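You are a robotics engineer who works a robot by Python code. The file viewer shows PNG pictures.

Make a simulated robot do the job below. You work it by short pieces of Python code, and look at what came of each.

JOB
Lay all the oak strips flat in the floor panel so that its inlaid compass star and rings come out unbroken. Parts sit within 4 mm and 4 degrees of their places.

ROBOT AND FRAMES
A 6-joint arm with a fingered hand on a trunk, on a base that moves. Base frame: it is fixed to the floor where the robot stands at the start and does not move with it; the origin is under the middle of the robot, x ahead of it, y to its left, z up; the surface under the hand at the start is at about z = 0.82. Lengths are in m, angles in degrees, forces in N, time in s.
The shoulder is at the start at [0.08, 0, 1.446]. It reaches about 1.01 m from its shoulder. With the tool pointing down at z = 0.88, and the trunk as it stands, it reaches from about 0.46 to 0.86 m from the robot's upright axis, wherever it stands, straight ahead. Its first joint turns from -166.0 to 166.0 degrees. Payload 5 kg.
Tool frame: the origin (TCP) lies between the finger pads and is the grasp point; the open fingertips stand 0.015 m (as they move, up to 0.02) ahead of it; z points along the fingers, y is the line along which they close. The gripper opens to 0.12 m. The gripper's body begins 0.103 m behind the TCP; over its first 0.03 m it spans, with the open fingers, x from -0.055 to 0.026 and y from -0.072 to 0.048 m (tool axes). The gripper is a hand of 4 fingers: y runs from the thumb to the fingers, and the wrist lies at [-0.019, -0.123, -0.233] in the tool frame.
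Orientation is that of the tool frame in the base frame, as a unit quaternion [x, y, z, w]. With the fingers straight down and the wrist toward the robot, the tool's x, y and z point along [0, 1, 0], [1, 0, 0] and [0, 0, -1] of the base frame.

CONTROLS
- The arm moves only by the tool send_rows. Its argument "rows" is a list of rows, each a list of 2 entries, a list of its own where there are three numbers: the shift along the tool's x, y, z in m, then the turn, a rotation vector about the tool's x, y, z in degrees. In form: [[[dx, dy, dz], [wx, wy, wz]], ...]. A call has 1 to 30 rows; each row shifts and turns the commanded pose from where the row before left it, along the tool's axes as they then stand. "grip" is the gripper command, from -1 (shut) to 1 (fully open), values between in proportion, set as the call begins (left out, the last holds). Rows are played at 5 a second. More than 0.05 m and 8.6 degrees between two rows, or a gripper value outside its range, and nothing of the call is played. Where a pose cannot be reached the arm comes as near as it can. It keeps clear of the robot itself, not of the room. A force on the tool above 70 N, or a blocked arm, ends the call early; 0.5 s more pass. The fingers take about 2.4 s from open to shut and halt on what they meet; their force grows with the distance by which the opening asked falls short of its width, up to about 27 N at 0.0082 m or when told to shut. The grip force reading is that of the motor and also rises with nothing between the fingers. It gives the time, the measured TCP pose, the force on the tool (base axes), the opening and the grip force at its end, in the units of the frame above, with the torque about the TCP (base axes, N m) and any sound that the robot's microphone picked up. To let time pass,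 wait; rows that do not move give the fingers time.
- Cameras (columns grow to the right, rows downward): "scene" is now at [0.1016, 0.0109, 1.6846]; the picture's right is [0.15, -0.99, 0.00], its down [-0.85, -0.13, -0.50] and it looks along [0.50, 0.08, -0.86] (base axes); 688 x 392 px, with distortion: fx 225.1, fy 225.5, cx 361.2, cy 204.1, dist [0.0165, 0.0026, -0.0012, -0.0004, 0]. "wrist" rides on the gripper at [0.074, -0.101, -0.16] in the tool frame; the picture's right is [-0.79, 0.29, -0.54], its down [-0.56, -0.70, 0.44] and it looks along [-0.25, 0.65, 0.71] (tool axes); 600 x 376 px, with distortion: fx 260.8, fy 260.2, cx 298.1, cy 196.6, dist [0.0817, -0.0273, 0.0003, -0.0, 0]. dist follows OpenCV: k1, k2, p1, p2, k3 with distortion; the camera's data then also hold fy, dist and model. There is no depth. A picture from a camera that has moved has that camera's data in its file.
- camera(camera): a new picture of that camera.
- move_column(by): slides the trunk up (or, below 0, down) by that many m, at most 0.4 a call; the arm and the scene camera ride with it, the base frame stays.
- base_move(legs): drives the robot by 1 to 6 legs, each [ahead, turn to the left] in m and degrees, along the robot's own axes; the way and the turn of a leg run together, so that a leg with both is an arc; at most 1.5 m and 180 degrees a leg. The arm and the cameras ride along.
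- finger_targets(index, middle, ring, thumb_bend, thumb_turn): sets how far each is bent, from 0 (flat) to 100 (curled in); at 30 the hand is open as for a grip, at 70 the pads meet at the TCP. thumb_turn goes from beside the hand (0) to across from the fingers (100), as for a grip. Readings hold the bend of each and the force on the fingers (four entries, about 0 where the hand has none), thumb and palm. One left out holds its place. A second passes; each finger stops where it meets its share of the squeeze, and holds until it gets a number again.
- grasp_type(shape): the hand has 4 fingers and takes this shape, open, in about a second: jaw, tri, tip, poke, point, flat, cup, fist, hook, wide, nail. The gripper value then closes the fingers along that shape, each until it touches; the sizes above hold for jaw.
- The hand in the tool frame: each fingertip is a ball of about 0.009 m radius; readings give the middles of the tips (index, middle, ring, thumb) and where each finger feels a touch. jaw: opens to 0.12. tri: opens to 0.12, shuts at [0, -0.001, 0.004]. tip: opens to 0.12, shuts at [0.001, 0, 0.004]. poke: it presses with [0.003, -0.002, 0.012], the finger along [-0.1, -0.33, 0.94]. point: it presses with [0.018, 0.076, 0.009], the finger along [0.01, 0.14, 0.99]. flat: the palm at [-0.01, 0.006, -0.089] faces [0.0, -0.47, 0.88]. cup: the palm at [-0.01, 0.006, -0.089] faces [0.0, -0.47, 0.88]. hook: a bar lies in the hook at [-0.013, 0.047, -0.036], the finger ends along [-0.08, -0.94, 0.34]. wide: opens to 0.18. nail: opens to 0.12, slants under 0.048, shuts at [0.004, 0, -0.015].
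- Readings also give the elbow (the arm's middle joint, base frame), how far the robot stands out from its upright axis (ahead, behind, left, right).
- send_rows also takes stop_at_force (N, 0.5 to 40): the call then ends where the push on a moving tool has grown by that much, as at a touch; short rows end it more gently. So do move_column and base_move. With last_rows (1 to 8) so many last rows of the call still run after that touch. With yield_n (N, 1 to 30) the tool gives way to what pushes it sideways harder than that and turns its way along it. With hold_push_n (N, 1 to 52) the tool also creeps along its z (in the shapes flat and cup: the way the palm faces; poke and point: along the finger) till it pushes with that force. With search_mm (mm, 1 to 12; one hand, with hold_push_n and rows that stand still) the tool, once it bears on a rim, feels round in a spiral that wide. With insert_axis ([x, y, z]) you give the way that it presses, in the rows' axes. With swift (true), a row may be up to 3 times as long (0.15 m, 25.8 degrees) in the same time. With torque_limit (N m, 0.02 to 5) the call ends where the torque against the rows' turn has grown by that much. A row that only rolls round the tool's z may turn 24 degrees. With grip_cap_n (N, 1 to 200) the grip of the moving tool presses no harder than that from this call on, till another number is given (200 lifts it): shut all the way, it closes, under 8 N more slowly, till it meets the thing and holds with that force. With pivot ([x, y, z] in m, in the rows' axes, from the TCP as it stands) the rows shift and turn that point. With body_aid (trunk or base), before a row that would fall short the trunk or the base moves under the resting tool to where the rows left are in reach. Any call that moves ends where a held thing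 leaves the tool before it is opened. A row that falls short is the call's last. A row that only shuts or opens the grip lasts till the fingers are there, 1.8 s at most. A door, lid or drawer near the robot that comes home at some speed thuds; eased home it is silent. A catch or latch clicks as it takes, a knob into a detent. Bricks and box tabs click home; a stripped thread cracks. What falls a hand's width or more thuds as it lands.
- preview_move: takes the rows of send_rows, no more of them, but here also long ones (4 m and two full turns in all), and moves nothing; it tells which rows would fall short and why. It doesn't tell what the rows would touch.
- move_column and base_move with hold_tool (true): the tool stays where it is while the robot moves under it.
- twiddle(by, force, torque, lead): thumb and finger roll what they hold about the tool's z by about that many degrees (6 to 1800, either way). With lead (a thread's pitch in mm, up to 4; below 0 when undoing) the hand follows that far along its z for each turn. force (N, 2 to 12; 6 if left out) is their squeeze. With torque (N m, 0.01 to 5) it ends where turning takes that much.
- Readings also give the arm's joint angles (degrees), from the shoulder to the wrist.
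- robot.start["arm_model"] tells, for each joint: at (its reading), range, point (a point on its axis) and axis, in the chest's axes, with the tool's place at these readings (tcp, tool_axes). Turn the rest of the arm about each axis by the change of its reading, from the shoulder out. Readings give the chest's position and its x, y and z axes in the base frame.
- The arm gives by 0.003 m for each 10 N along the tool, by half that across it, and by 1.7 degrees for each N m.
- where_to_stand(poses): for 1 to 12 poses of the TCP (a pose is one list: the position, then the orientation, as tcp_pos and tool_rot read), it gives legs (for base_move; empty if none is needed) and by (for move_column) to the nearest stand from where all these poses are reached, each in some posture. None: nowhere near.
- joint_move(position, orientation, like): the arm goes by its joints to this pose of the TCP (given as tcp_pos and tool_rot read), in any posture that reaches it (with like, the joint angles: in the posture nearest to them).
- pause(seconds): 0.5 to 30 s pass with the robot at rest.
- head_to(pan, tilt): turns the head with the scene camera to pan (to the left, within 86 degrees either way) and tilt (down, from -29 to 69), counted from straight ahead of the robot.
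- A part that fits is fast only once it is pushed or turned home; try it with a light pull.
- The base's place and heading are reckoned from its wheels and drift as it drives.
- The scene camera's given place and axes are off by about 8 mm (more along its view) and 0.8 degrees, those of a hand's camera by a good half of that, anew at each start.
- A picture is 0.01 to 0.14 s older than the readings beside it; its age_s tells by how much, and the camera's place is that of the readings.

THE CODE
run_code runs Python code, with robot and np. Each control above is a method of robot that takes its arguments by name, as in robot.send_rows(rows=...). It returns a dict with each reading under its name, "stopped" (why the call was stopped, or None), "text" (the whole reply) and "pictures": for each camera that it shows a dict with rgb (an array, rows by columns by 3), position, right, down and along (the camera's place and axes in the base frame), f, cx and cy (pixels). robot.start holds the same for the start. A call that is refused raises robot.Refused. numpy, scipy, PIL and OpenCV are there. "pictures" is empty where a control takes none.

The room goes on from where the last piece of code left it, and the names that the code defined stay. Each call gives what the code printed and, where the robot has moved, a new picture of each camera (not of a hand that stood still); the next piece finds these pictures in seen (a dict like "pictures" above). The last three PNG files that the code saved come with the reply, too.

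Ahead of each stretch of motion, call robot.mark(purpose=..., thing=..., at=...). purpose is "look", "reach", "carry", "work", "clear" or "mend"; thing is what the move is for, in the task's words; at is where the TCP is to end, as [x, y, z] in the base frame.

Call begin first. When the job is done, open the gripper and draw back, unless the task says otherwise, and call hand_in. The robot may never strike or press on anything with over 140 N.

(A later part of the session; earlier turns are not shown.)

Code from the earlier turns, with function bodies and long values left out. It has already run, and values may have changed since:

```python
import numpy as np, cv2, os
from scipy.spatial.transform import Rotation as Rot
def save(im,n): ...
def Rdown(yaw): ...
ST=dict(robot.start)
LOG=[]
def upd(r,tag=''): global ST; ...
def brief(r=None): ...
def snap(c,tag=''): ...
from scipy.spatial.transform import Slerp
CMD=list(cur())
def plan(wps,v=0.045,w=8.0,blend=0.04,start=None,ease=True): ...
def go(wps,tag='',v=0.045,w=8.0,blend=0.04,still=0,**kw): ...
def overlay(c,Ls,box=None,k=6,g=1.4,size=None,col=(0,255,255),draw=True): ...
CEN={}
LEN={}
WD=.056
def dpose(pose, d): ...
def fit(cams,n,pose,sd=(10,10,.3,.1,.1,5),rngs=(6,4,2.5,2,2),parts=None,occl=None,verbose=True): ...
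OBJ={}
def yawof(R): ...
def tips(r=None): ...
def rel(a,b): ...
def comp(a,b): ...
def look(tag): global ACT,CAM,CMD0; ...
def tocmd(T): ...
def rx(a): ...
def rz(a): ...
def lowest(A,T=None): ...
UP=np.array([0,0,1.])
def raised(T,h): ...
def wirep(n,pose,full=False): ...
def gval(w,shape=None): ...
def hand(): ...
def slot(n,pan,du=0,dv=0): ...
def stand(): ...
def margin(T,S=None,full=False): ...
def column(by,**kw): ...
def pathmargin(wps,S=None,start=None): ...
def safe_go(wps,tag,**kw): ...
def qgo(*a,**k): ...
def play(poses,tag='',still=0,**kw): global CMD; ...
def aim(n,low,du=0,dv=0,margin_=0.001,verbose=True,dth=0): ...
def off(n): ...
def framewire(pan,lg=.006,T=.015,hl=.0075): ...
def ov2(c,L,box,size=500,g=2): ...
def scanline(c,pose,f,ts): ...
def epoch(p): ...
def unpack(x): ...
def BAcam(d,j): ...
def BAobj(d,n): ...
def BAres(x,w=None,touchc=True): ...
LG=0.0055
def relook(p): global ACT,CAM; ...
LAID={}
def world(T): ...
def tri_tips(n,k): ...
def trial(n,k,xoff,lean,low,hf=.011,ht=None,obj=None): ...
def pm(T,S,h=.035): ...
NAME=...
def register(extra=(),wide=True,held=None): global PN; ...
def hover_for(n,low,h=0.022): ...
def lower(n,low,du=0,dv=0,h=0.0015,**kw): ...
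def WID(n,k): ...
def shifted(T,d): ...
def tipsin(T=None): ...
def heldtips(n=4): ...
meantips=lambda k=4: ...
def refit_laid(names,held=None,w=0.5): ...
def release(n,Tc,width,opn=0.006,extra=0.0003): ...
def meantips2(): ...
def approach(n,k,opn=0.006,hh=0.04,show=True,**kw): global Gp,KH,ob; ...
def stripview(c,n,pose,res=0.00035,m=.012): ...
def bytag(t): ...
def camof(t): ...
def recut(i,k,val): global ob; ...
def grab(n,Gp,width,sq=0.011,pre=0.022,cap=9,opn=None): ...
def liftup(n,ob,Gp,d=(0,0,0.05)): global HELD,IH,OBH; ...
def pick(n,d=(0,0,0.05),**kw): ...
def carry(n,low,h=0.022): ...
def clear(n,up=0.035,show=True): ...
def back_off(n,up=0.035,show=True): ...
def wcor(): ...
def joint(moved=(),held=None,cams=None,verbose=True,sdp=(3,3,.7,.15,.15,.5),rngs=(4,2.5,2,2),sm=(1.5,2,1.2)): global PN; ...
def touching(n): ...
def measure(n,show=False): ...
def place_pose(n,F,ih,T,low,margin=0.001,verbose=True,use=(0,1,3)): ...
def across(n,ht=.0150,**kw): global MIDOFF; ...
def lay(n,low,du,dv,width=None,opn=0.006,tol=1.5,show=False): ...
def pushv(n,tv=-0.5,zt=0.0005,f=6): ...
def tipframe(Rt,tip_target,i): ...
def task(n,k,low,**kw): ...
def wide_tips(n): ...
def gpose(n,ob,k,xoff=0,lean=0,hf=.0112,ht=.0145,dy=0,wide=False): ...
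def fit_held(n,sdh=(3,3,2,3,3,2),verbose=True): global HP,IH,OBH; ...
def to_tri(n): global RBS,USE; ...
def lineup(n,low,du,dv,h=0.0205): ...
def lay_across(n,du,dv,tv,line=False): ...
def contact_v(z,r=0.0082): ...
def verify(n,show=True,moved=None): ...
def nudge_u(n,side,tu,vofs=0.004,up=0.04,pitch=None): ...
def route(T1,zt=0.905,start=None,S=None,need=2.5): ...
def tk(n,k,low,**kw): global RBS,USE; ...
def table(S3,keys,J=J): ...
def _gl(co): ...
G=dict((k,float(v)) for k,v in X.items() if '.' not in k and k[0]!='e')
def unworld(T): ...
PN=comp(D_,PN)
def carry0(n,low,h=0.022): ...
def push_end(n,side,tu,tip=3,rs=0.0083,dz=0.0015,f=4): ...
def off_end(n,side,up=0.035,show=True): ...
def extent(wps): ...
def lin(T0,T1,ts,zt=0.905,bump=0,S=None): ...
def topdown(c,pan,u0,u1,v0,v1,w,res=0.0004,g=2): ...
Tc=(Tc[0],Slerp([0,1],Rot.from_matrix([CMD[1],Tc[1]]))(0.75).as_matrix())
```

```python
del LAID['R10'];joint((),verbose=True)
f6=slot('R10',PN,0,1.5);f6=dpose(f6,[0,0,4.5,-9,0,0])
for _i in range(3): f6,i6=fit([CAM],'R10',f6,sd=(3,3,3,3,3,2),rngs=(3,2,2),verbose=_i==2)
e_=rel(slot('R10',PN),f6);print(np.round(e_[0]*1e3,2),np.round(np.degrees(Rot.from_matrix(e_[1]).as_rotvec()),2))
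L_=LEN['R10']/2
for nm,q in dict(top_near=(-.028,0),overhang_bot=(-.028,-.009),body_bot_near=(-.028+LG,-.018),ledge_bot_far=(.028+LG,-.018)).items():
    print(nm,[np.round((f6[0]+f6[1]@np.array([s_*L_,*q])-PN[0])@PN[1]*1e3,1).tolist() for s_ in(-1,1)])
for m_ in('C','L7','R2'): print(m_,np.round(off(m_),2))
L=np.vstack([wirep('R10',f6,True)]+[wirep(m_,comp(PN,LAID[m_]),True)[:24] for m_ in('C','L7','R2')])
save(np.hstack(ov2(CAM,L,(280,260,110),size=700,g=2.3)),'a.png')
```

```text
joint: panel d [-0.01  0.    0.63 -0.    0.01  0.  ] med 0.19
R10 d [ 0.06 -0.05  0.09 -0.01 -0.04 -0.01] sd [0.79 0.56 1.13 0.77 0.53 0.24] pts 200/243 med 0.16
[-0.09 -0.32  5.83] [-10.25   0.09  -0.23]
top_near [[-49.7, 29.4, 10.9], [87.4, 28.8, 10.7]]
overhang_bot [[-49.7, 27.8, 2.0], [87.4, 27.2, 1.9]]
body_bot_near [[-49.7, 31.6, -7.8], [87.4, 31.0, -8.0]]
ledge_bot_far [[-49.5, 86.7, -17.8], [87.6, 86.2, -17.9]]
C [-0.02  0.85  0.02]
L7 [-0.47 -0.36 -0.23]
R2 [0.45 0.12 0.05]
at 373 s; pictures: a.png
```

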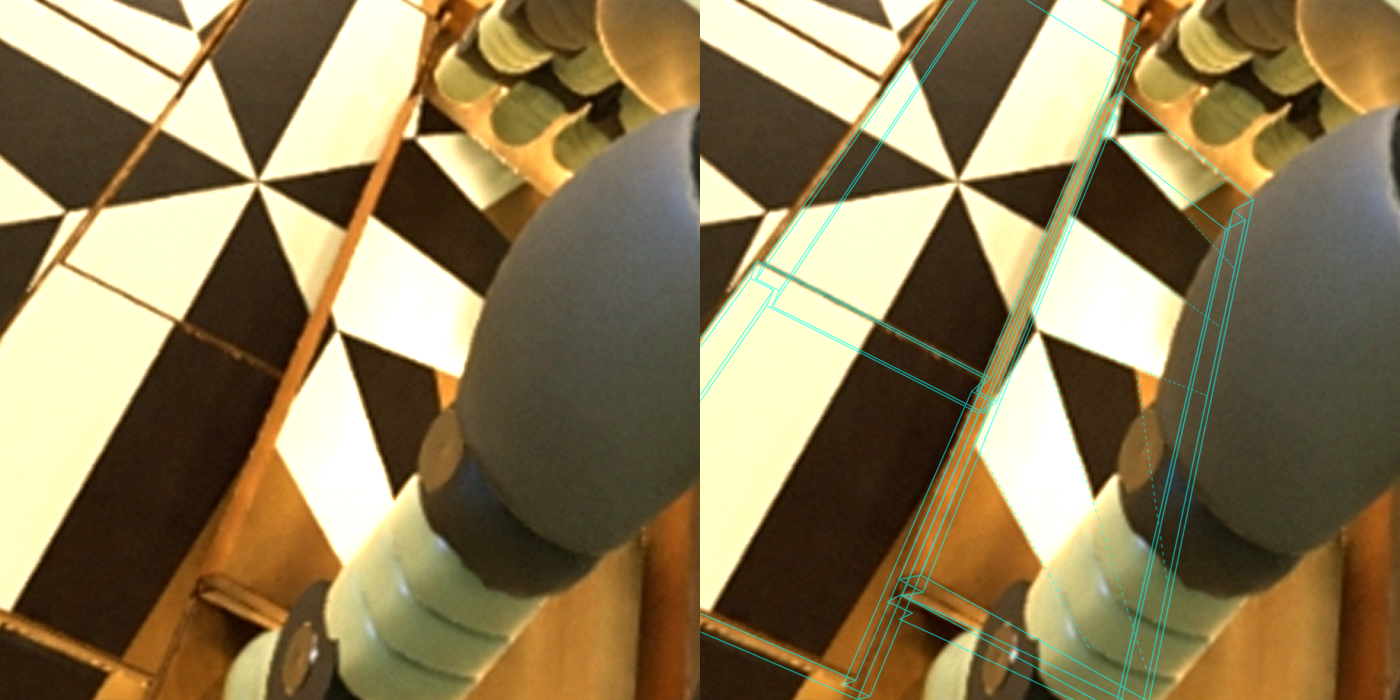

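```python
Rt_=ACT[1]
A_=[tocmd(tipframe(Rt_,q,3)) for q in([.101,.040,.0175],[.099,.011,.018],[.014,.011,.018],[.012,.0145,.0128],[.012,.0255,.0128])]
print([margin(T_,None,True) for T_ in A_]);print(np.round((lowest(tipframe(Rt_,[.012,.0145,.0128],3))-PN[0])@PN[1]*1e3,1))
robot.mark(purpose='mend',thing=NAME['R10'],at=list(A_[-1][0]))
safe_go(A_[:4],'mend',v=0.025,blend=0.006)
look('mendR10');print(np.round((lowest(ACT)-PN[0])@PN[1]*1e3,1),ST['finger forces'])
joint((),verbose=True)
f6,i6=fit([CAM],'R10',f6,sd=(2,2,2,2,2,1),rngs=(3,2,2))
```

```text
[(np.float64(9.5), 'pitch'), (np.float64(8.2), 'pitch'), (np.float64(15.5), 'pitch'), (np.float64(16.4), 'pitch'), (np.float64(16.7), 'pitch')]
[[-149.4    6.7   16.6]
 [-149.4   29.    13.7]
 [-151.1   50.6   15.1]
 [  12.    14.5   12.8]]
[[-151.1    8.1   15.9]
 [-151.2   30.4   13. ]
 [-152.9   52.    14.4]
 [  10.2   16.    12.3]] [0.0, 0.0, 0.0, 0.1, 0.0, 0.0]
joint: panel d [-1.32  1.08  0.08  0.04  0.03  0.02] med 0.19
R10 d [-1.33 -0.06  0.46  0.03 -0.03  0.19] sd [0.76 1.58 1.55 1.76 1.55 0.88] pts 22/51 med 0.10
at 375 s; pictures: scene, wrist
```

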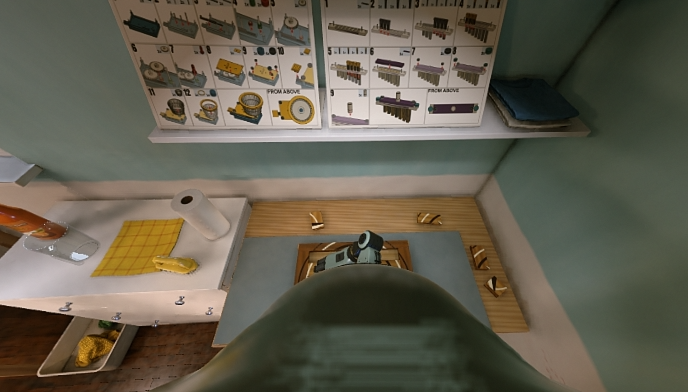

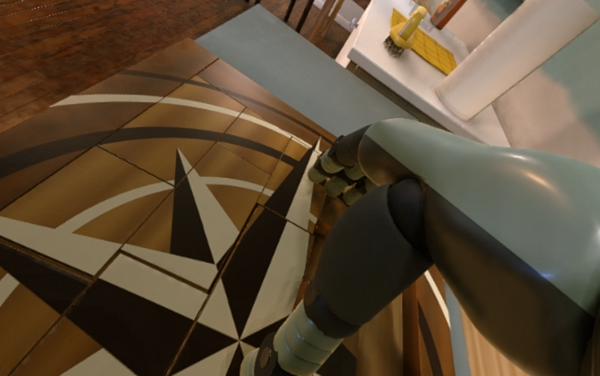

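```python
c0_=(CMD[0].copy(),CMD[1]);vv_=PN[1][:,1]
r=play([shifted(c0_,vv_*d_) for d_ in(.003,.0055,.0072,.0085)],'mend',stop_at_force=5);print(ST['finger forces'],ST.get('touch'),ST['wrist_force'],[ (k_,r[k_]) for k_ in r if 'sound' in k_])
look('mendR10b');print(np.round((lowest(ACT)-PN[0])@PN[1]*1e3,1))
save(np.hstack(ov2(CAM,wirep('R10',slot('R10',PN,0,1),True),(300,320,60),size=500,g=3)),'a.png')
```

```text
[0.0, 0.0, 0.1, 0.1, 0.3, 0.0] None [0.6, 0.3, -0.2] []
[[-148.5   14.6   16.4]
 [-148.5   36.9   13.4]
 [-150.2   58.5   14.8]
 [  12.8   22.2   12.6]]
at 376 s; pictures: scene, wrist, a.png
```

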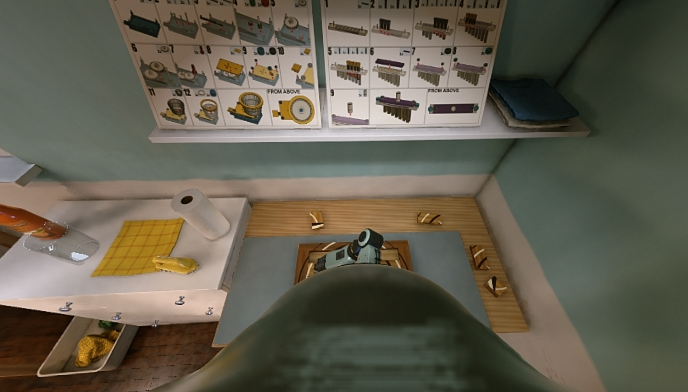

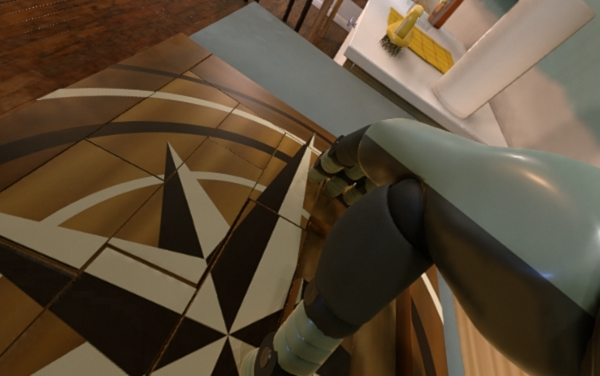

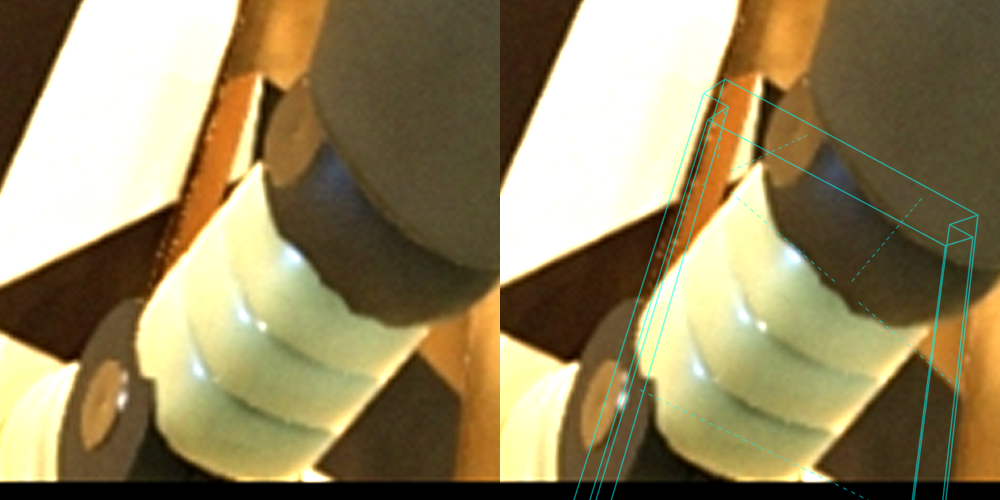

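```python
c0_=(CMD[0].copy(),CMD[1])
r=play([shifted(c0_,vv_*d_) for d_ in(.0015,.003)],'mend',stop_at_force=5);print(ST['finger forces'],ST.get('touch'),ST['wrist_force'],r['text'][-120:])
look('mendR10c');print(np.round((lowest(ACT)-PN[0])@PN[1]*1e3,1))
save(np.hstack(ov2(CAM,wirep('R10',slot('R10',PN,0,1),True),(300,320,60),size=500,g=3)),'a.png')
```

```text
[0.1, 0.1, 0.1, 0.0, 0.1, 0.0] None [-0.5, 0.2, 0.1] es: [[0.9985, 0.0541, -0.0002], [-0.0541, 0.9985, 0.0], [0.0002, 0.0, 1.0]]
head pan, tilt: [-0.1, 55.1]
stops so far: 2
[[-148.7   18.1   17.1]
 [-148.7   40.4   14.1]
 [-150.5   62.    15.5]
 [  12.7   26.    13.1]]
at 376 s; pictures: scene, wrist, a.png
```

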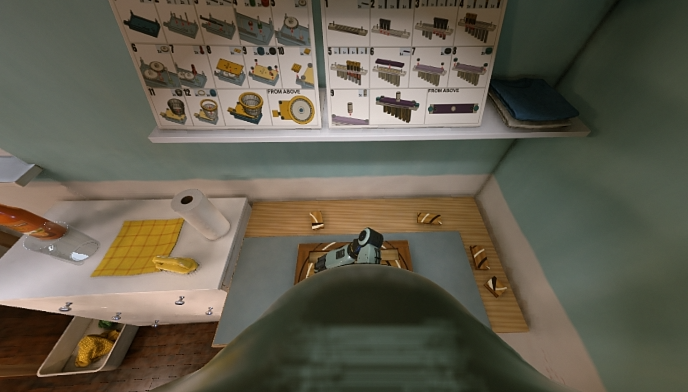

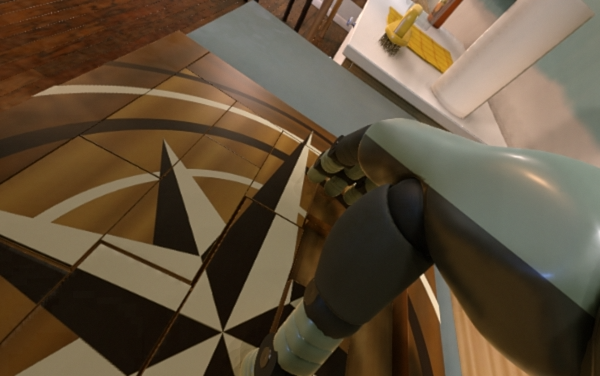

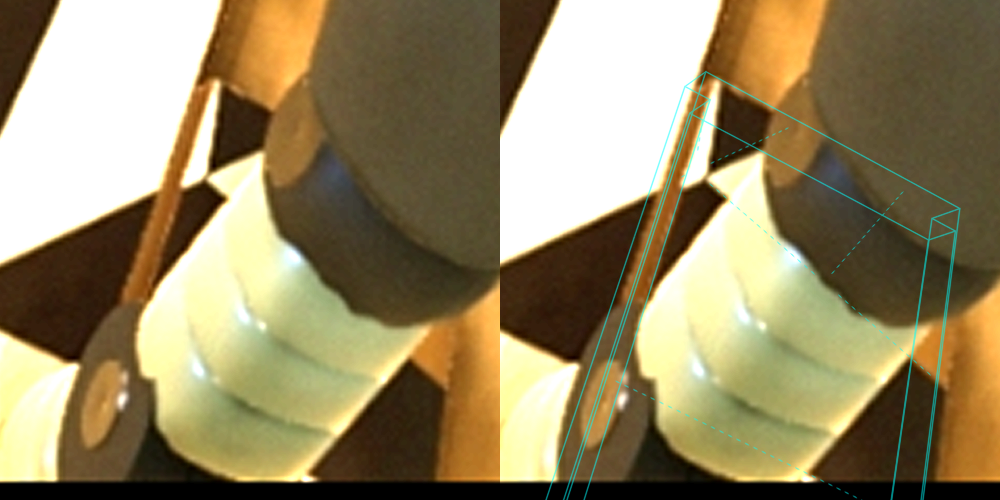

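```python
g8_=gpose('R8',world(OBJ['R8']),90,xoff=.003,hf=.0165,ht=.0175)
S_=stand();print([(z_,margin(g8_,np.r_[S_[:3],z_],True)) for z_ in(1.42,1.44,1.46,1.48)])
p8_=tk('R8',90,None,xoff=.003,hf=.0165,ht=.0175)[1];print([(z_,margin(p8_,np.r_[S_[:3],z_],True),margin(raised(p8_,.03),np.r_[S_[:3],z_],True)) for z_ in(1.42,1.44,1.46,1.48)])
V_=(PN[0]+PN[1]@np.array([0.045,0.055,0.052]),PN[1]@Rdown(90+35))
print(margin(V_,None,True),margin(V_,np.r_[S_[:3],1.45],True))
robot.mark(purpose='reach',thing=NAME['R8'],at=list(g8_[0]))
safe_go([raised(CMD,0.022),V_],'up',v=0.035,blend=0.012);look('laidR10');verify('R10',show=True,moved=['R10','C','L7','R2','R3'])
```

```text
[(1.42, (np.float64(25.7), 'pitch')), (1.44, (np.float64(29.1), 'elb')), (1.46, (np.float64(22.5), 'elb')), (1.48, (np.float64(12.8), 'elb'))]
[(1.42, (np.float64(4.0), 'pitch'), (np.float64(0.1), 'pitch')), (1.44, (np.float64(6.6), 'pitch'), (np.float64(2.7), 'pitch')), (1.46, (np.float64(9.2), 'pitch'), (np.float64(5.3), 'pitch')), (1.48, (np.float64(11.8), 'pitch'), (np.float64(7.9), 'pitch'))]
(np.float64(4.4), 'body') (np.float64(7.2), 'body')
   R10 -0.4 3.1 -0.3 | C -0.1 0.9 0.0 | L7 -0.4 -0.3 -0.2 | R2 0.8 -0.1 0.1 | R3 -1.0 -0.2 0.2
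   flatness: w 0.4(0.7) roll -0.4(0.5) pitch -0.1(0.6) med 0.09 n 369/393
at 379 s; pictures: scene, wrist, a.png
```

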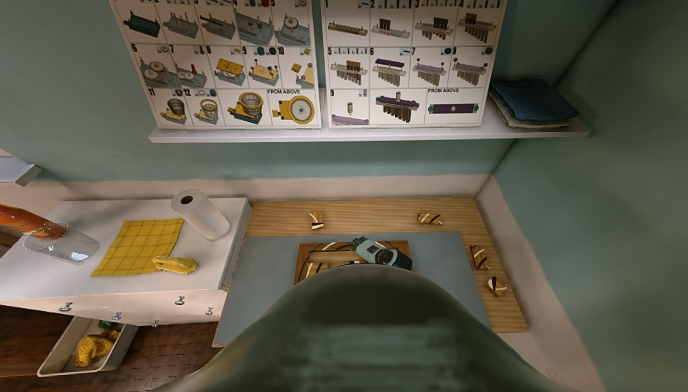

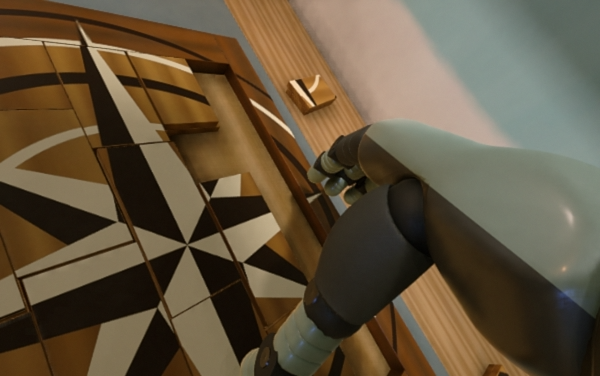

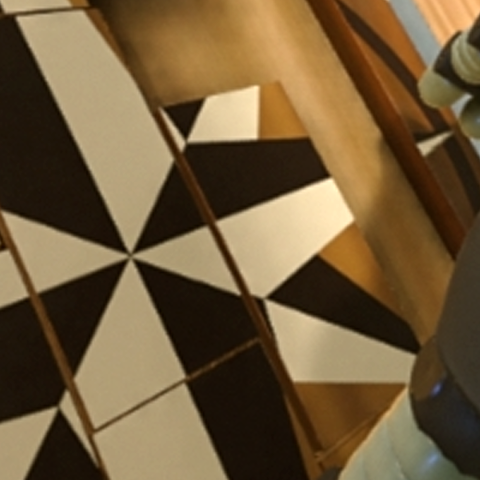

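```python
robot.mark(purpose='reach',thing=NAME['R10'],at=list(slot('R10',PN)[0]))
r=column(-0.095,hold_tool=True)
upd(robot.grasp_type(shape='tri'),'shape');USE=(0,1,3);RBS=np.array([.0100,.0100,.0100,.0127])
T60=np.array([[0.0113,0.0399,0.0047],[-0.0122,0.041,0.0034],[-0.0339,-0.0076,-0.0657],[0.001,-0.0412,0.0028]])
for pit_ in(11.5,-11.5):
    Rt_=PN[1]@Rdown(90)@rx(pit_);print(pit_,np.round(T60@Rt_.T@PN[1]*1e3,1).tolist())
brief()
```

```text
stand [0.065  0.0337 3.1013 1.4645] None
11.5 [[-11.3, 38.2, -12.6], [12.2, 39.5, -11.5], [33.9, 5.7, 65.9], [-1.0, -40.9, 5.5]]
-11.5 [[-11.3, 40.0, 3.3], [12.2, 40.9, 4.8], [33.9, -20.5, 62.9], [-1.0, -39.8, -11.0]]
t 381.6 tcp [0.5011, 0.0301, 0.9101] yaw 40.8 z [-0.001  0.003 -1.   ] F [-1.4, -0.4, -0.6] w 0.115 gf 0.0 base [0.065, 0.0309, 3.1] stop None
at 382 s; pictures: scene, wrist
```

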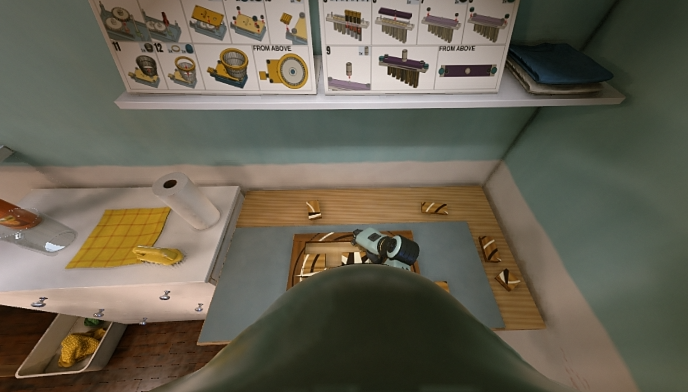

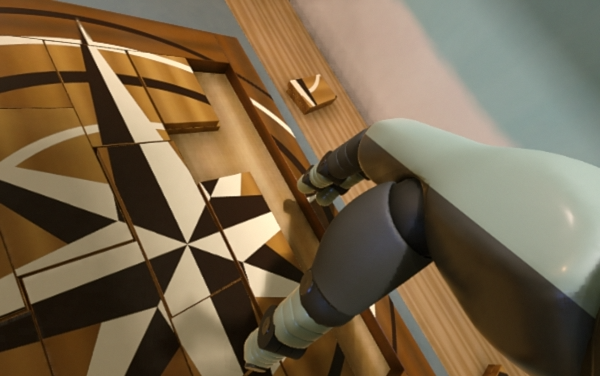

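```python
Rt_=PN[1]@Rdown(90)@rx(11.0)
T68=T60.copy();T68[:2,1]+=.0033;T68[3,1]-=.0033
def tf(Rt,q,i,T=None): 
    T=tips() if T is None else T
    t=T[i] if np.isscalar(i) else T[list(i)].mean(0)
    return (PN[0]+PN[1]@np.asarray(q)-Rt@t,Rt)
e_=CEN['R10'][0]-LEN['R10']/2
H_=tf(Rt_,[e_-.0135,0.061,0.019],1,T68);print(margin(H_,None,True),margin(raised(H_,-.022),None,True))
robot.mark(purpose='work',thing=NAME['R10'],at=list(raised(H_,-.022)[0]))
safe_go([raised(H_,.012),H_],'reach',grip=gval(LEN['R8']+.006),v=.035,blend=.01);look('preNudge');joint(('R10',));print(np.round((lowest(ACT)-PN[0])@PN[1]*1e3,1).tolist())
z_=-0.002
A0_=tocmd(tf(ACT[1],[e_+off('R10')[0]*1e-3-.013,0.060,z_],1));A1_=tocmd(tf(ACT[1],[e_+.0012-.009,0.060,z_],1))
go([raised(A0_,.006)],'down',v=.02)
r=play([raised(A0_,.002),A0_,((A0_[0]+A1_[0])/2,A1_[1]),A1_],'push',stop_at_force=4);print('  ',ST['finger forces'],ST.get('touch'))
look('nudgedR10');verify('R10',show=False,moved=['R10','R2']);print(np.round((lowest(ACT)-PN[0])@PN[1]*1e3,1).tolist())
```

```text
(np.float64(-3.0), 'body') (np.float64(-3.9), 'body')
((np.float64(-4.2), 'body'), 3, 6) would fall short: row 3, 4, 5, 6 (row 3: the arm would meet the robot's body; short by 0.011 m and 3.0 degrees; the last pose is in reach with the trunk moved by -0.05 m; with body_aid the robot looks for a place from which the rows are in reach)
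Traceback (most recent call last):
  File "code144", line 11, in <module>
    safe_go([raised(H_,.012),H_],'reach',grip=gval(LEN['R8']+.006),v=.035,blend=.01);look('preNudge');joint(('R10',));print(np.round((lowest(ACT)-PN[0])@PN[1]*1e3,1).tolist())
    ~~~~~~~^^^^^^^^^^^^^^^^^^^^^^^^^^^^^^^^^^^^^^^^^^^^^^^^^^^^^^^^^^^^^^^^^^^^^^^^^
  File "code37", line 13, in safe_go
    if not c.startswith('every'): raise RuntimeError('path not in reach')
                                  ^^^^^^^^^^^^^^^^^^^^^^^^^^^^^^^^^^^^^^^
RuntimeError: path not in reach
at 382 s; pictures: scene, wrist
```

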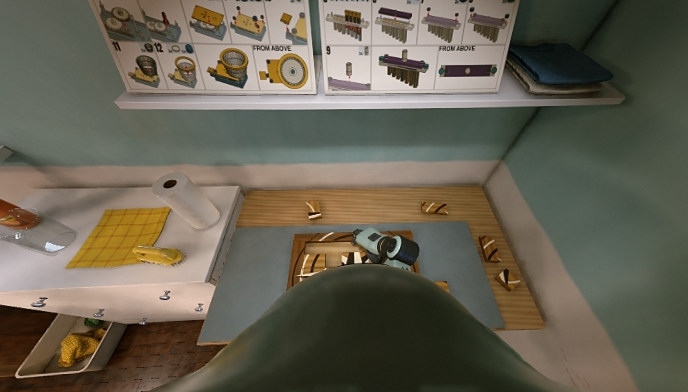

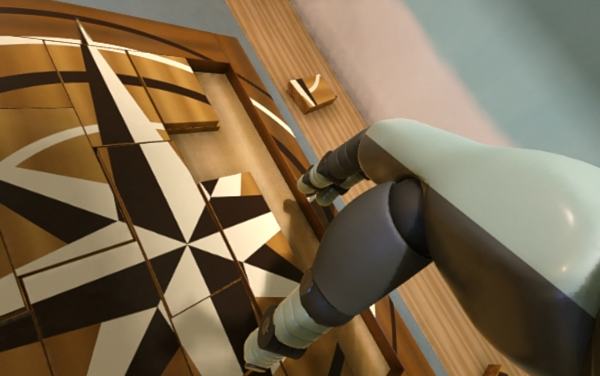

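```python
for pit_ in(11,16,20,24):
    Rt_=PN[1]@Rdown(90)@rx(pit_)
    out_=[margin(tf(Rt_,[e_-.0135,0.061,z_],1,T68),None,True) for z_ in(-.002,.03)]
    for m_ in('R10','R2','R8','R3'):
        out_+=[m_,min(margin(tf(Rt_,[CEN[m_][0],0.092,z_],(0,1),T68),None,True) for z_ in(0,.03))]
    print(pit_,[(float(a[0]),a[1]) if isinstance(a,tuple) else a for a in out_])
```

```text
11 [(-3.9, 'body'), (-2.5, 'body'), 'R10', (1.1, 'body'), 'R2', (10.0, 'body'), 'R8', (2.6, 'body'), 'R3', (8.4, 'body')]
16 [(0.9, 'body'), (2.6, 'body'), 'R10', (6.3, 'body'), 'R2', (14.0, 'body'), 'R8', (7.5, 'body'), 'R3', (12.4, 'body')]
20 [(4.9, 'body'), (6.8, 'body'), 'R10', (10.4, 'body'), 'R2', (14.9, 'pitch'), 'R8', (11.5, 'body'), 'R3', (15.1, 'pitch')]
24 [(9.0, 'body'), (10.9, 'body'), 'R10', (11.5, 'pitch'), 'R2', (10.9, 'pitch'), 'R8', (11.4, 'pitch'), 'R3', (11.0, 'pitch')]
at 382 s; pictures: none, as the robot has not moved
```

```python
Rt_=PN[1]@Rdown(90)@rx(20.0)
H_=tf(Rt_,[e_-.0135,0.061,0.019],1,T68)
robot.mark(purpose='work',thing=NAME['R10'],at=list(raised(H_,-.022)[0]))
safe_go([raised(H_,.012),H_],'reach',grip=gval(LEN['R8']+.006),v=.035,blend=.01);look('preNudge');joint(('R10',));print(np.round((lowest(ACT)-PN[0])@PN[1]*1e3,1).tolist())
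z_=-0.003
A0_=tocmd(tf(ACT[1],[e_+off('R10')[0]*1e-3-.013,0.060,z_],1));A1_=tocmd(tf(ACT[1],[e_+.0012-.009,0.060,z_],1))
go([raised(A0_,.006)],'down',v=.02)
r=play([raised(A0_,.002),A0_,((A0_[0]+A1_[0])/2,A1_[1]),A1_],'push',stop_at_force=4);print('  ',ST['finger forces'],ST.get('touch'))
look('nudgedR10');verify('R10',show=False,moved=['R10','R2']);print(np.round((lowest(ACT)-PN[0])@PN[1]*1e3,1).tolist())
```

```text
joint: panel d [-0.17 -0.61 -0.48 -0.04 -0.09  0.11] med 0.17
   R10 u -0.10 v  2.81 th -0.11  sd [0.34 0.77 0.69] n 91 med 0.27
[[-86.2, 59.5, 16.5], [-62.6, 60.5, 16.8], [-42.1, 35.6, 99.6], [-75.8, -21.7, 47.2]]
   [0.0, 0.4, 0.0, 0.0, 0.0, 0.0] [None, [-0.0199, 0.0588, -0.0056], None, None]
   R10 -0.0 2.6 0.0 | R2 0.6 0.1 -0.0
   flatness: w -0.4(3.3) roll -1.4(2.5) pitch -0.4(2.4) med 0.26 n 61/81
[[-81.3, 58.9, -3.0], [-59.0, 59.8, -2.1], [-37.0, 35.0, 80.0], [-70.7, -22.3, 27.6]]
at 385 s; pictures: scene, wrist
```

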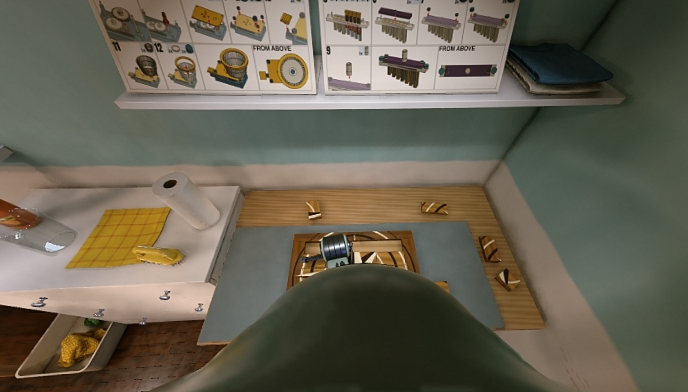

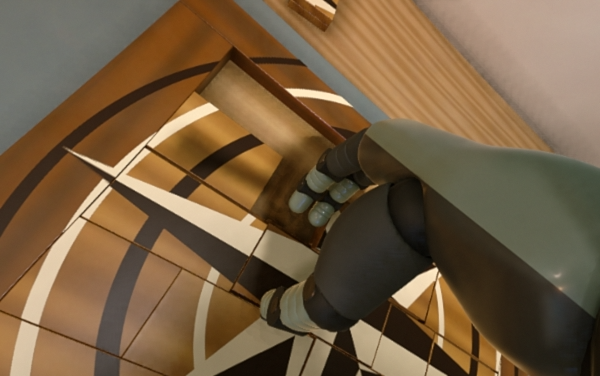

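```python
uu_=PN[1][:,0];c0_=(CMD[0].copy(),CMD[1])
r=play([shifted(c0_,uu_*.001),shifted(c0_,uu_*.0019)],'push',stop_at_force=4);print('  ',ST['finger forces'],ST.get('touch'))
look('nudgedR10b');verify('R10',show=False,moved=['R10']);print(np.round((lowest(ACT)-PN[0])@PN[1]*1e3,1).tolist())
def behind(n,gap=0.005,w=0.001,du=0):
    v=CEN[n][1]+WD/2+off(n)[1]*1e-3+contact_v(w)+gap
    return tocmd(tf(PN[1]@Rdown(90)@rx(20),[CEN[n][0]+du,v,w],(0,1)))
B_=behind('R10');robot.mark(purpose='work',thing=NAME['R10'],at=list(B_[0]))
safe_go([shifted(CMD,-uu_*.003+UP*.004),shifted(CMD,-uu_*.003+UP*.022),raised(B_,.018),raised(B_,.004),B_],'reach',v=.028,blend=.005)
look('behindR10');verify('R10',show=True,moved=['R10','R2']);print(np.round((lowest(ACT)-PN[0])@PN[1]*1e3,1).tolist(),ST['finger forces'])
```

```text
[0.1, 0.8, 0.1, 0.1, 0.0, 0.0] [None, [-0.0201, 0.0594, -0.0059], None, None]
   R10 0.9 2.3 0.0
   flatness: w -0.4(3.2) roll -1.3(2.3) pitch -0.7(1.9) med 0.13 n 67/81
[[-80.1, 58.8, -3.1], [-57.8, 59.8, -2.2], [-35.7, 35.0, 79.9], [-69.4, -22.4, 27.5]]
   R10 1.0 2.9 -0.5 | R2 0.7 -0.3 -0.1
   flatness: w -0.3(0.6) roll -0.2(1.1) pitch -0.4(0.8) med 0.09 n 222/257
[[7.5, 100.0, 0.9], [29.8, 101.1, 1.8], [52.3, 76.6, 83.8], [18.9, 18.9, 31.6]] [0.0, 0.1, 0.0, 0.0, 0.1, 0.1]
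at 388 s; pictures: scene, wrist, a.png
```

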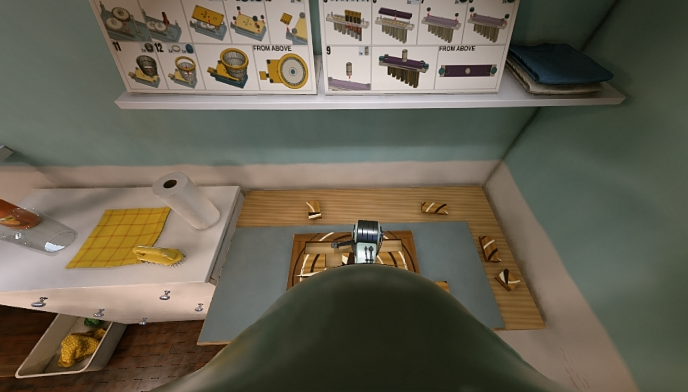

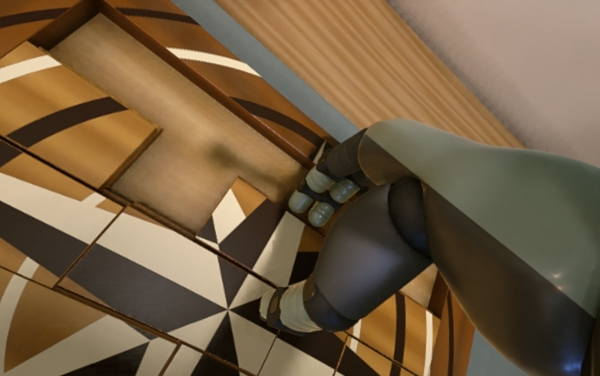

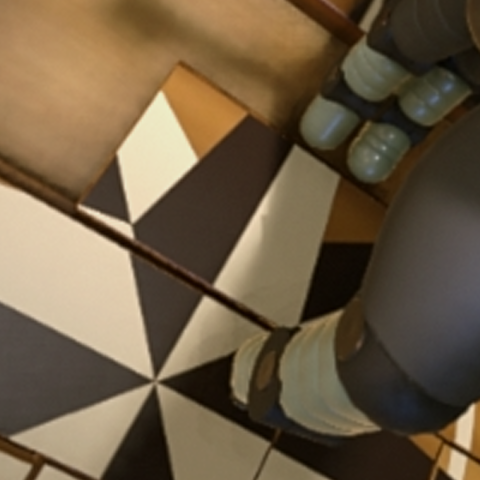

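```python
pushv('R10',-1.8)
```

```text
push -9.1 mm, dz -0.9
   [0.5, 2.2, 0.0, 0.1, 0.0, 0.1] [1.5, 0.3, 1.3] [[0.0114, 0.0357, 0.0068], [-0.0147, 0.0405, 0.0119], None, None]
   R6 0.0 -0.9 0.2 | R1 -0.5 -0.5 -0.2 | R5 0.6 0.4 0.0 | L1 0.0 0.4 -0.4 | L3 -0.1 -0.0 0.1 | L4 -1.0 -1.3 -0.1 | L6 0.2 -0.2 -0.0 | C 0.0 -0.1 -0.4 | L7 -0.1 -0.9 -0.1 | R2 0.7 -0.4 0.1 | R10 0.9 -0.7 -0.3
   flatness: w -0.4(0.6) roll -0.1(1.1) pitch -0.7(0.8) med 0.10 n 221/239
  tips behind the far face [8.7 7.9] [ 0.7  2.2 83.7 31.2]
at 389 s; pictures: scene, wrist
```

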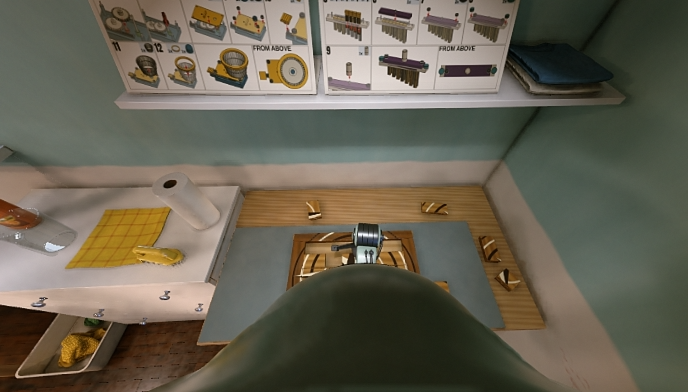

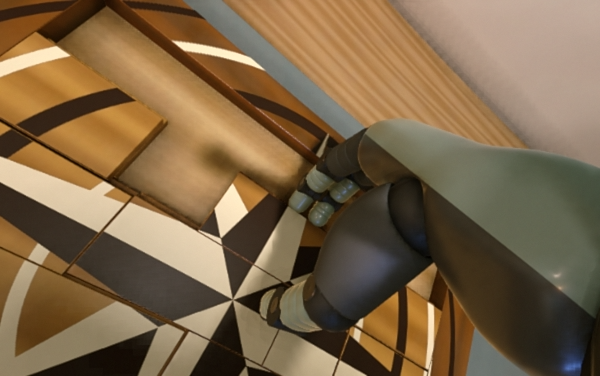

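```python
print(G['W'],G['pitch'],WD)
c0_=(CMD[0].copy(),CMD[1]);vv_=PN[1][:,1]
r=play([shifted(c0_,-vv_*.0008),shifted(c0_,-vv_*.0017)],'push',stop_at_force=6);print('  ',ST['finger forces'],ST['wrist_force'])
look('pushedR10b');verify('R10',show=False)
```

```text
0.05601365105591954 0.0570231409186899 0.056
   [0.9, 3.6, 0.1, 0.1, 0.0, 0.1] [2.0, 0.4, 2.3]
   R6 0.0 -0.9 0.2 | R1 -0.5 -0.5 -0.2 | R5 0.6 0.4 0.0 | L1 0.0 0.4 -0.4 | L3 -0.1 -0.0 0.1 | L4 -1.0 -1.3 -0.1 | L6 0.2 -0.9 0.2 | C 0.0 -1.1 -0.2 | L7 0.0 -1.5 0.0 | R2 0.7 -0.4 -0.0 | R10 0.8 -1.6 -0.2
   flatness: w -0.4(0.6) roll -0.3(1.1) pitch -0.6(0.8) med 0.10 n 223/239
at 389 s; pictures: scene, wrist
```

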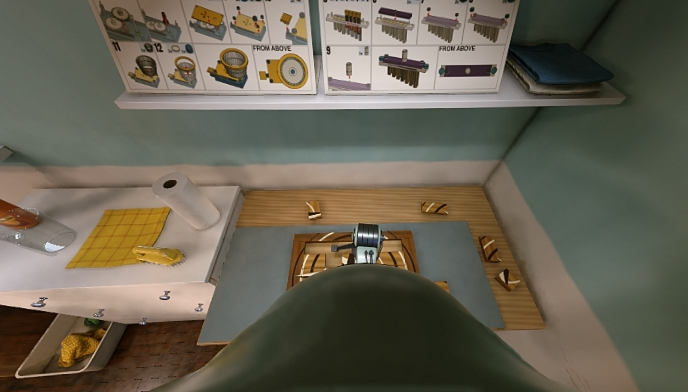

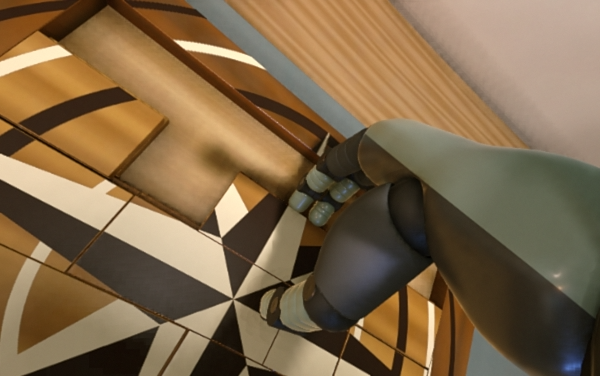

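```python
B_=behind('R2',gap=0.004);robot.mark(purpose='work',thing=NAME['R2'],at=list(B_[0]))
safe_go([shifted(CMD,vv_*.006),B_],'reach',v=.035,blend=.005)
look('behindR2');verify('R2',show=False,moved=['R2','L2']);print(np.round((lowest(ACT)-PN[0])@PN[1]*1e3,1).tolist(),ST['finger forces'])
pushv('R2',-2.7)
```

```text
R2 0.8 -0.8 -0.0 | L2 -0.0 -1.0 -0.1
   flatness: w 0.2(0.9) roll 0.6(1.3) pitch 0.5(0.9) med 0.08 n 197/216
[[133.3, 92.8, -0.8], [154.5, 94.5, 1.1], [177.2, 69.9, 82.8], [143.6, 12.1, 31.0]] [0.1, 0.1, 0.1, 0.0, 0.0, 0.0]
push -3.1 mm, dz 0.3
   [0.5, 0.6, 0.0, 0.0, 0.0, 0.0] [1.2, 0.5, 0.6] [[0.0104, 0.0396, 0.0095], [-0.0124, 0.0428, 0.0141], None, None]
   R5 0.6 0.4 0.0 | L1 0.0 0.4 -0.4 | L3 0.2 -0.3 0.1 | L6 -0.1 -0.9 -0.0 | L7 -0.1 -1.4 -0.2 | L2 -0.1 -1.5 -0.0 | R2 0.7 -2.2 -0.0 | R10 1.0 -1.6 -0.2
   flatness: w 1.3(0.9) roll 0.8(1.3) pitch 1.8(0.8) med 0.08 n 199/213
  tips behind the far face [8.  9.7] [-0.7  1.2 83.  31. ]
at 392 s; pictures: scene, wrist
```

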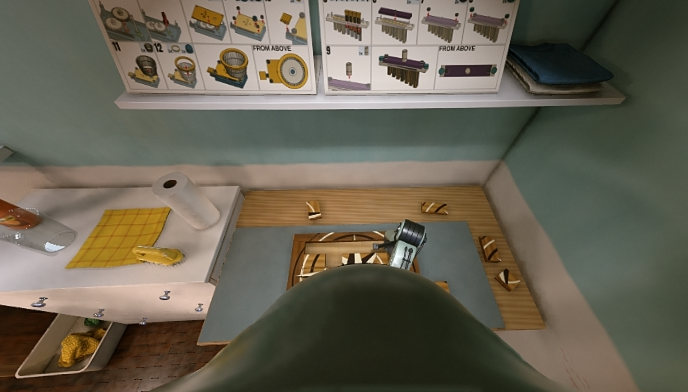

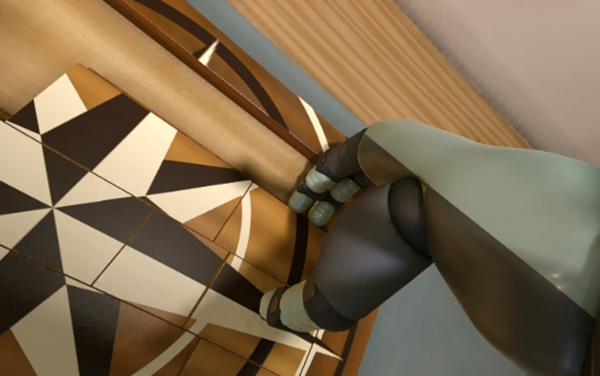

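```python
kw8=dict(xoff=.003,hf=.0165,ht=.0175);MIDOFF=0;KH=90
g8_=gpose('R8',world(OBJ['R8']),90,**kw8)
up_=shifted(CMD,vv_*.004+UP*.034)
w_=[shifted(CMD,vv_*.004+UP*.005),up_]+route(raised(g8_,.04),start=up_);extent(w_);print(pathmargin(w_),[round(yawof(T_[1])) for T_ in w_])
if pathmargin(w_)[0][0]>2:
    robot.mark(purpose='reach',thing=NAME['R8'],at=list(g8_[0]))
    go(plan(w_[:2],v=.025,blend=.003,ease=False)[:-1] and w_,'hover',blend=.008);brief();look('hoverR8')
    ob,info=fit([CAM],'R8',world(OBJ['R8']));Gp=gpose('R8',ob,90,**kw8)
    print('margin',margin(Gp,None,True),'tips vs strip',np.round((lowest(Gp)-ob[0])@ob[1]*1e3,1)[[0,1,3]].tolist())
    save(overlay(CAM,wirep('R8',ob,True),size=400,g=2),'a.png')
```

```text
hand max u 0.669 v 0.193 min w -0.001 | camera max u 0.604 v 0.096 | wrist max u 0.513 v 0.062 | rows 21
((np.float64(15.2), 'pitch'), 1, 21) [6, 6, -13, -31, -49, -68, -86, -105, -123, -141]
t 396.4 tcp [0.4667, -0.5239, 0.8799] yaw -141.4 z [-0.003 -0.001 -1.   ] F [-0.1, -0.3, -0.7] w 0.0688 gf 0.1 base [0.065, 0.0309, 3.1] stop None
R8 d [-0.13  1.63  0.03  0.    0.   -0.26] sd [0.21 0.22 0.3  0.1  0.1  0.37] pts 137/191 med 0.15
margin (np.float64(20.8), 'elb') tips vs strip [[-42.5, -7.4, -2.6], [-42.8, 13.5, -1.5], [44.2, 2.7, -1.0]]
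at 396 s; pictures: scene, wrist, a.png
```

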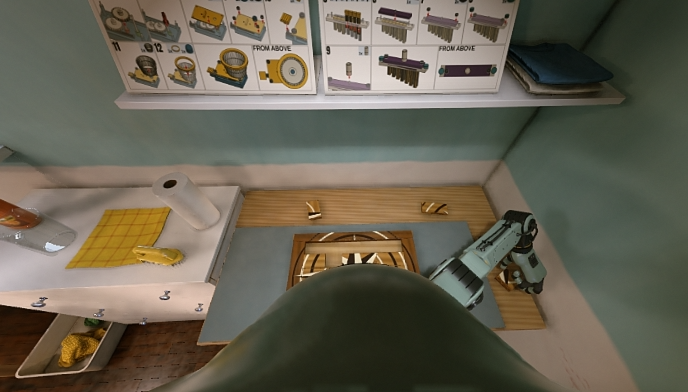

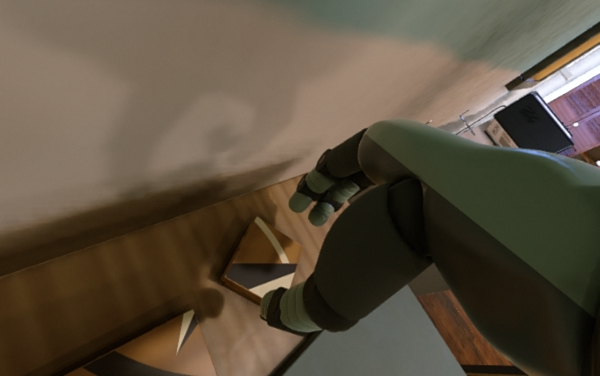

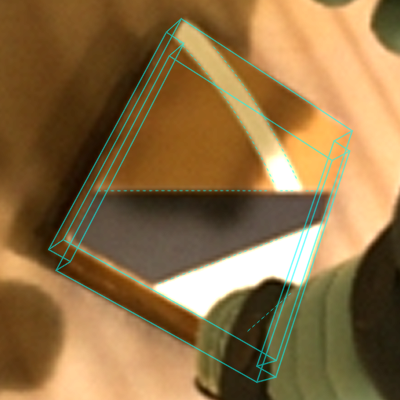

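```python
ok_=pick('R8',d=tuple(UP*0.062-uu_*0.015),sq=0.011,cap=9)
if ok_:
    hv,Tp=hover_for('R8',None,0.014);w_=route(raised(hv,.008),zt=max(0.905,hv[0][2]+.008))+[hv];print(pathmargin(w_),[round(yawof(T_[1])) for T_ in w_]);extent(w_)
    if pathmargin(w_)[0][0]>1.5:
        carry('R8',None,0.014);joint(('R3','R10','L8','C'),held='R8');measure('R8',show=True)
```

```text
> close mean force: [0.16, -0.06, 0.01]
  closed w 0.0577 [4.7, 4.4, 0.0, 0.0, 8.9, 0.0] [[0.0112, 0.0313, 0.005], [-0.0109, 0.0306, 0.0054], None, [0.0001, -0.0318, 0.0047]]
  > lift stopped in row 4: the held thing left the tool; the commanded pose is now the measured one
  lifted w 0.0497 [0.2, 0.0, 0.0, 0.0, 0.0, 0.1] None
R8 in hand d [ 0.05 -0.85 -0.32] [-3.76  2.9  -4.67] sd [0.29 0.61 0.79 1.83 2.17 1.25] n 15 last 0.74
  moved in the grip [ 0.  -0.8 -0.3] [-3.8  2.9 -4.7] tips [[-34.6, -10.9, -3.3], [-36.4, 12.1, -1.8], [35.3, 7.5, 1.6]]
at 402 s; pictures: scene, wrist
```

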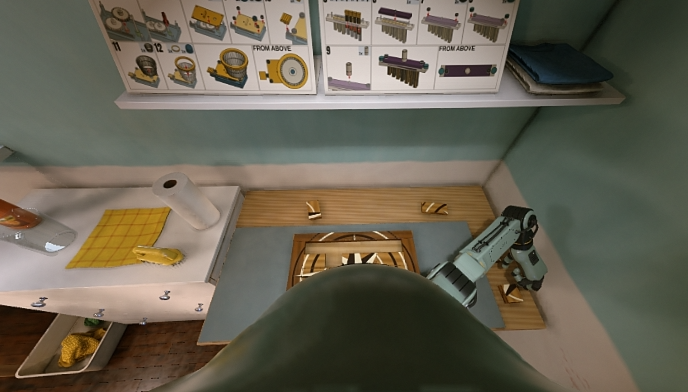

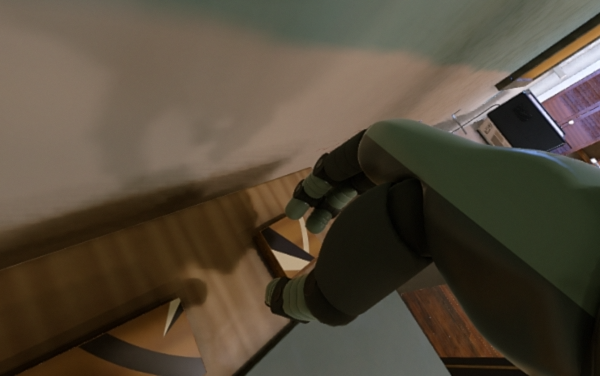

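```python
print(LOG[-1][0],{k_:v_ for k_,v_ in LOG[-1][1].items() if k_ in('t','tcp_pos','sound','sounds','stopped')});print(ST['text'][-260:]);print(Gp[0])
HP=[];sc=snap('scene','R8slip');look('R8slip')
best_=[]
for du_ in np.arange(-.03,.031,.01):
  for dv_ in np.arange(-.07,.001,.01):
    for th_ in(-30,-15,0,15,30):
        P_=(ob[0]+PN[1]@np.array([du_,dv_,0]),rz(th_)@ob[1])
        f_,i_=fit([CAM],'R8',P_,rngs=(8,5,3),sd=(10,10,.2,.1,.1,10),verbose=False)
        if i_: best_.append((i_['n']/max(i_['tot'],60),i_['n'],i_['med'],f_))
best_.sort(key=lambda a:-a[0])
for b_ in best_[:5]: print(np.round(b_[:3],2),np.round((b_[3][0]-PN[0])@PN[1],4),round(yawof(b_[3][1])-yawof(PN[1]),1))
print('before',np.round((ob[0]-PN[0])@PN[1],4),round(yawof(ob[1])-yawof(PN[1]),1))
f8=best_[0][3]
save(np.hstack(ov2(CAM,wirep('R8',f8,True),(290,245,55),size=450,g=3)+[overlay(sc,wirep('R8',f8),box=(513,293,35),size=450,g=1.6)]),'a.png')
```

```text
lift {'stopped': 'stopped in row 4: the held thing left the tool; the commanded pose is now the measured one', 't': 401.7, 'tcp_pos': [0.4675, -0.5117, 0.903]}

chest position: [0.065, 0.0335, 1.4646]
chest axes: [[0.9985, 0.0541, 0.0], [-0.0541, 0.9985, 0.0002], [0.0, -0.0002, 1.0]]
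head pan, tilt: [-0.1, 55.1]
stops so far: 2
stopped in row 4: the held thing left the tool; the commanded pose is now the measured one
[ 0.4683 -0.5252  0.8406]
[  0.92 152.     0.12] [ 0.5877 -0.0837 -0.0214] 92.0
[  0.92 149.     0.11] [ 0.5877 -0.0838 -0.0214] 91.9
[  0.92 152.     0.12] [ 0.5877 -0.0837 -0.0214] 91.9
[  0.91 144.     0.11] [ 0.5876 -0.0837 -0.0214] 91.9
[  0.91 153.     0.1 ] [ 0.5877 -0.0838 -0.0214] 91.8
before [ 0.5979 -0.031  -0.0214] 122.5
at 402 s; pictures: a.png
```

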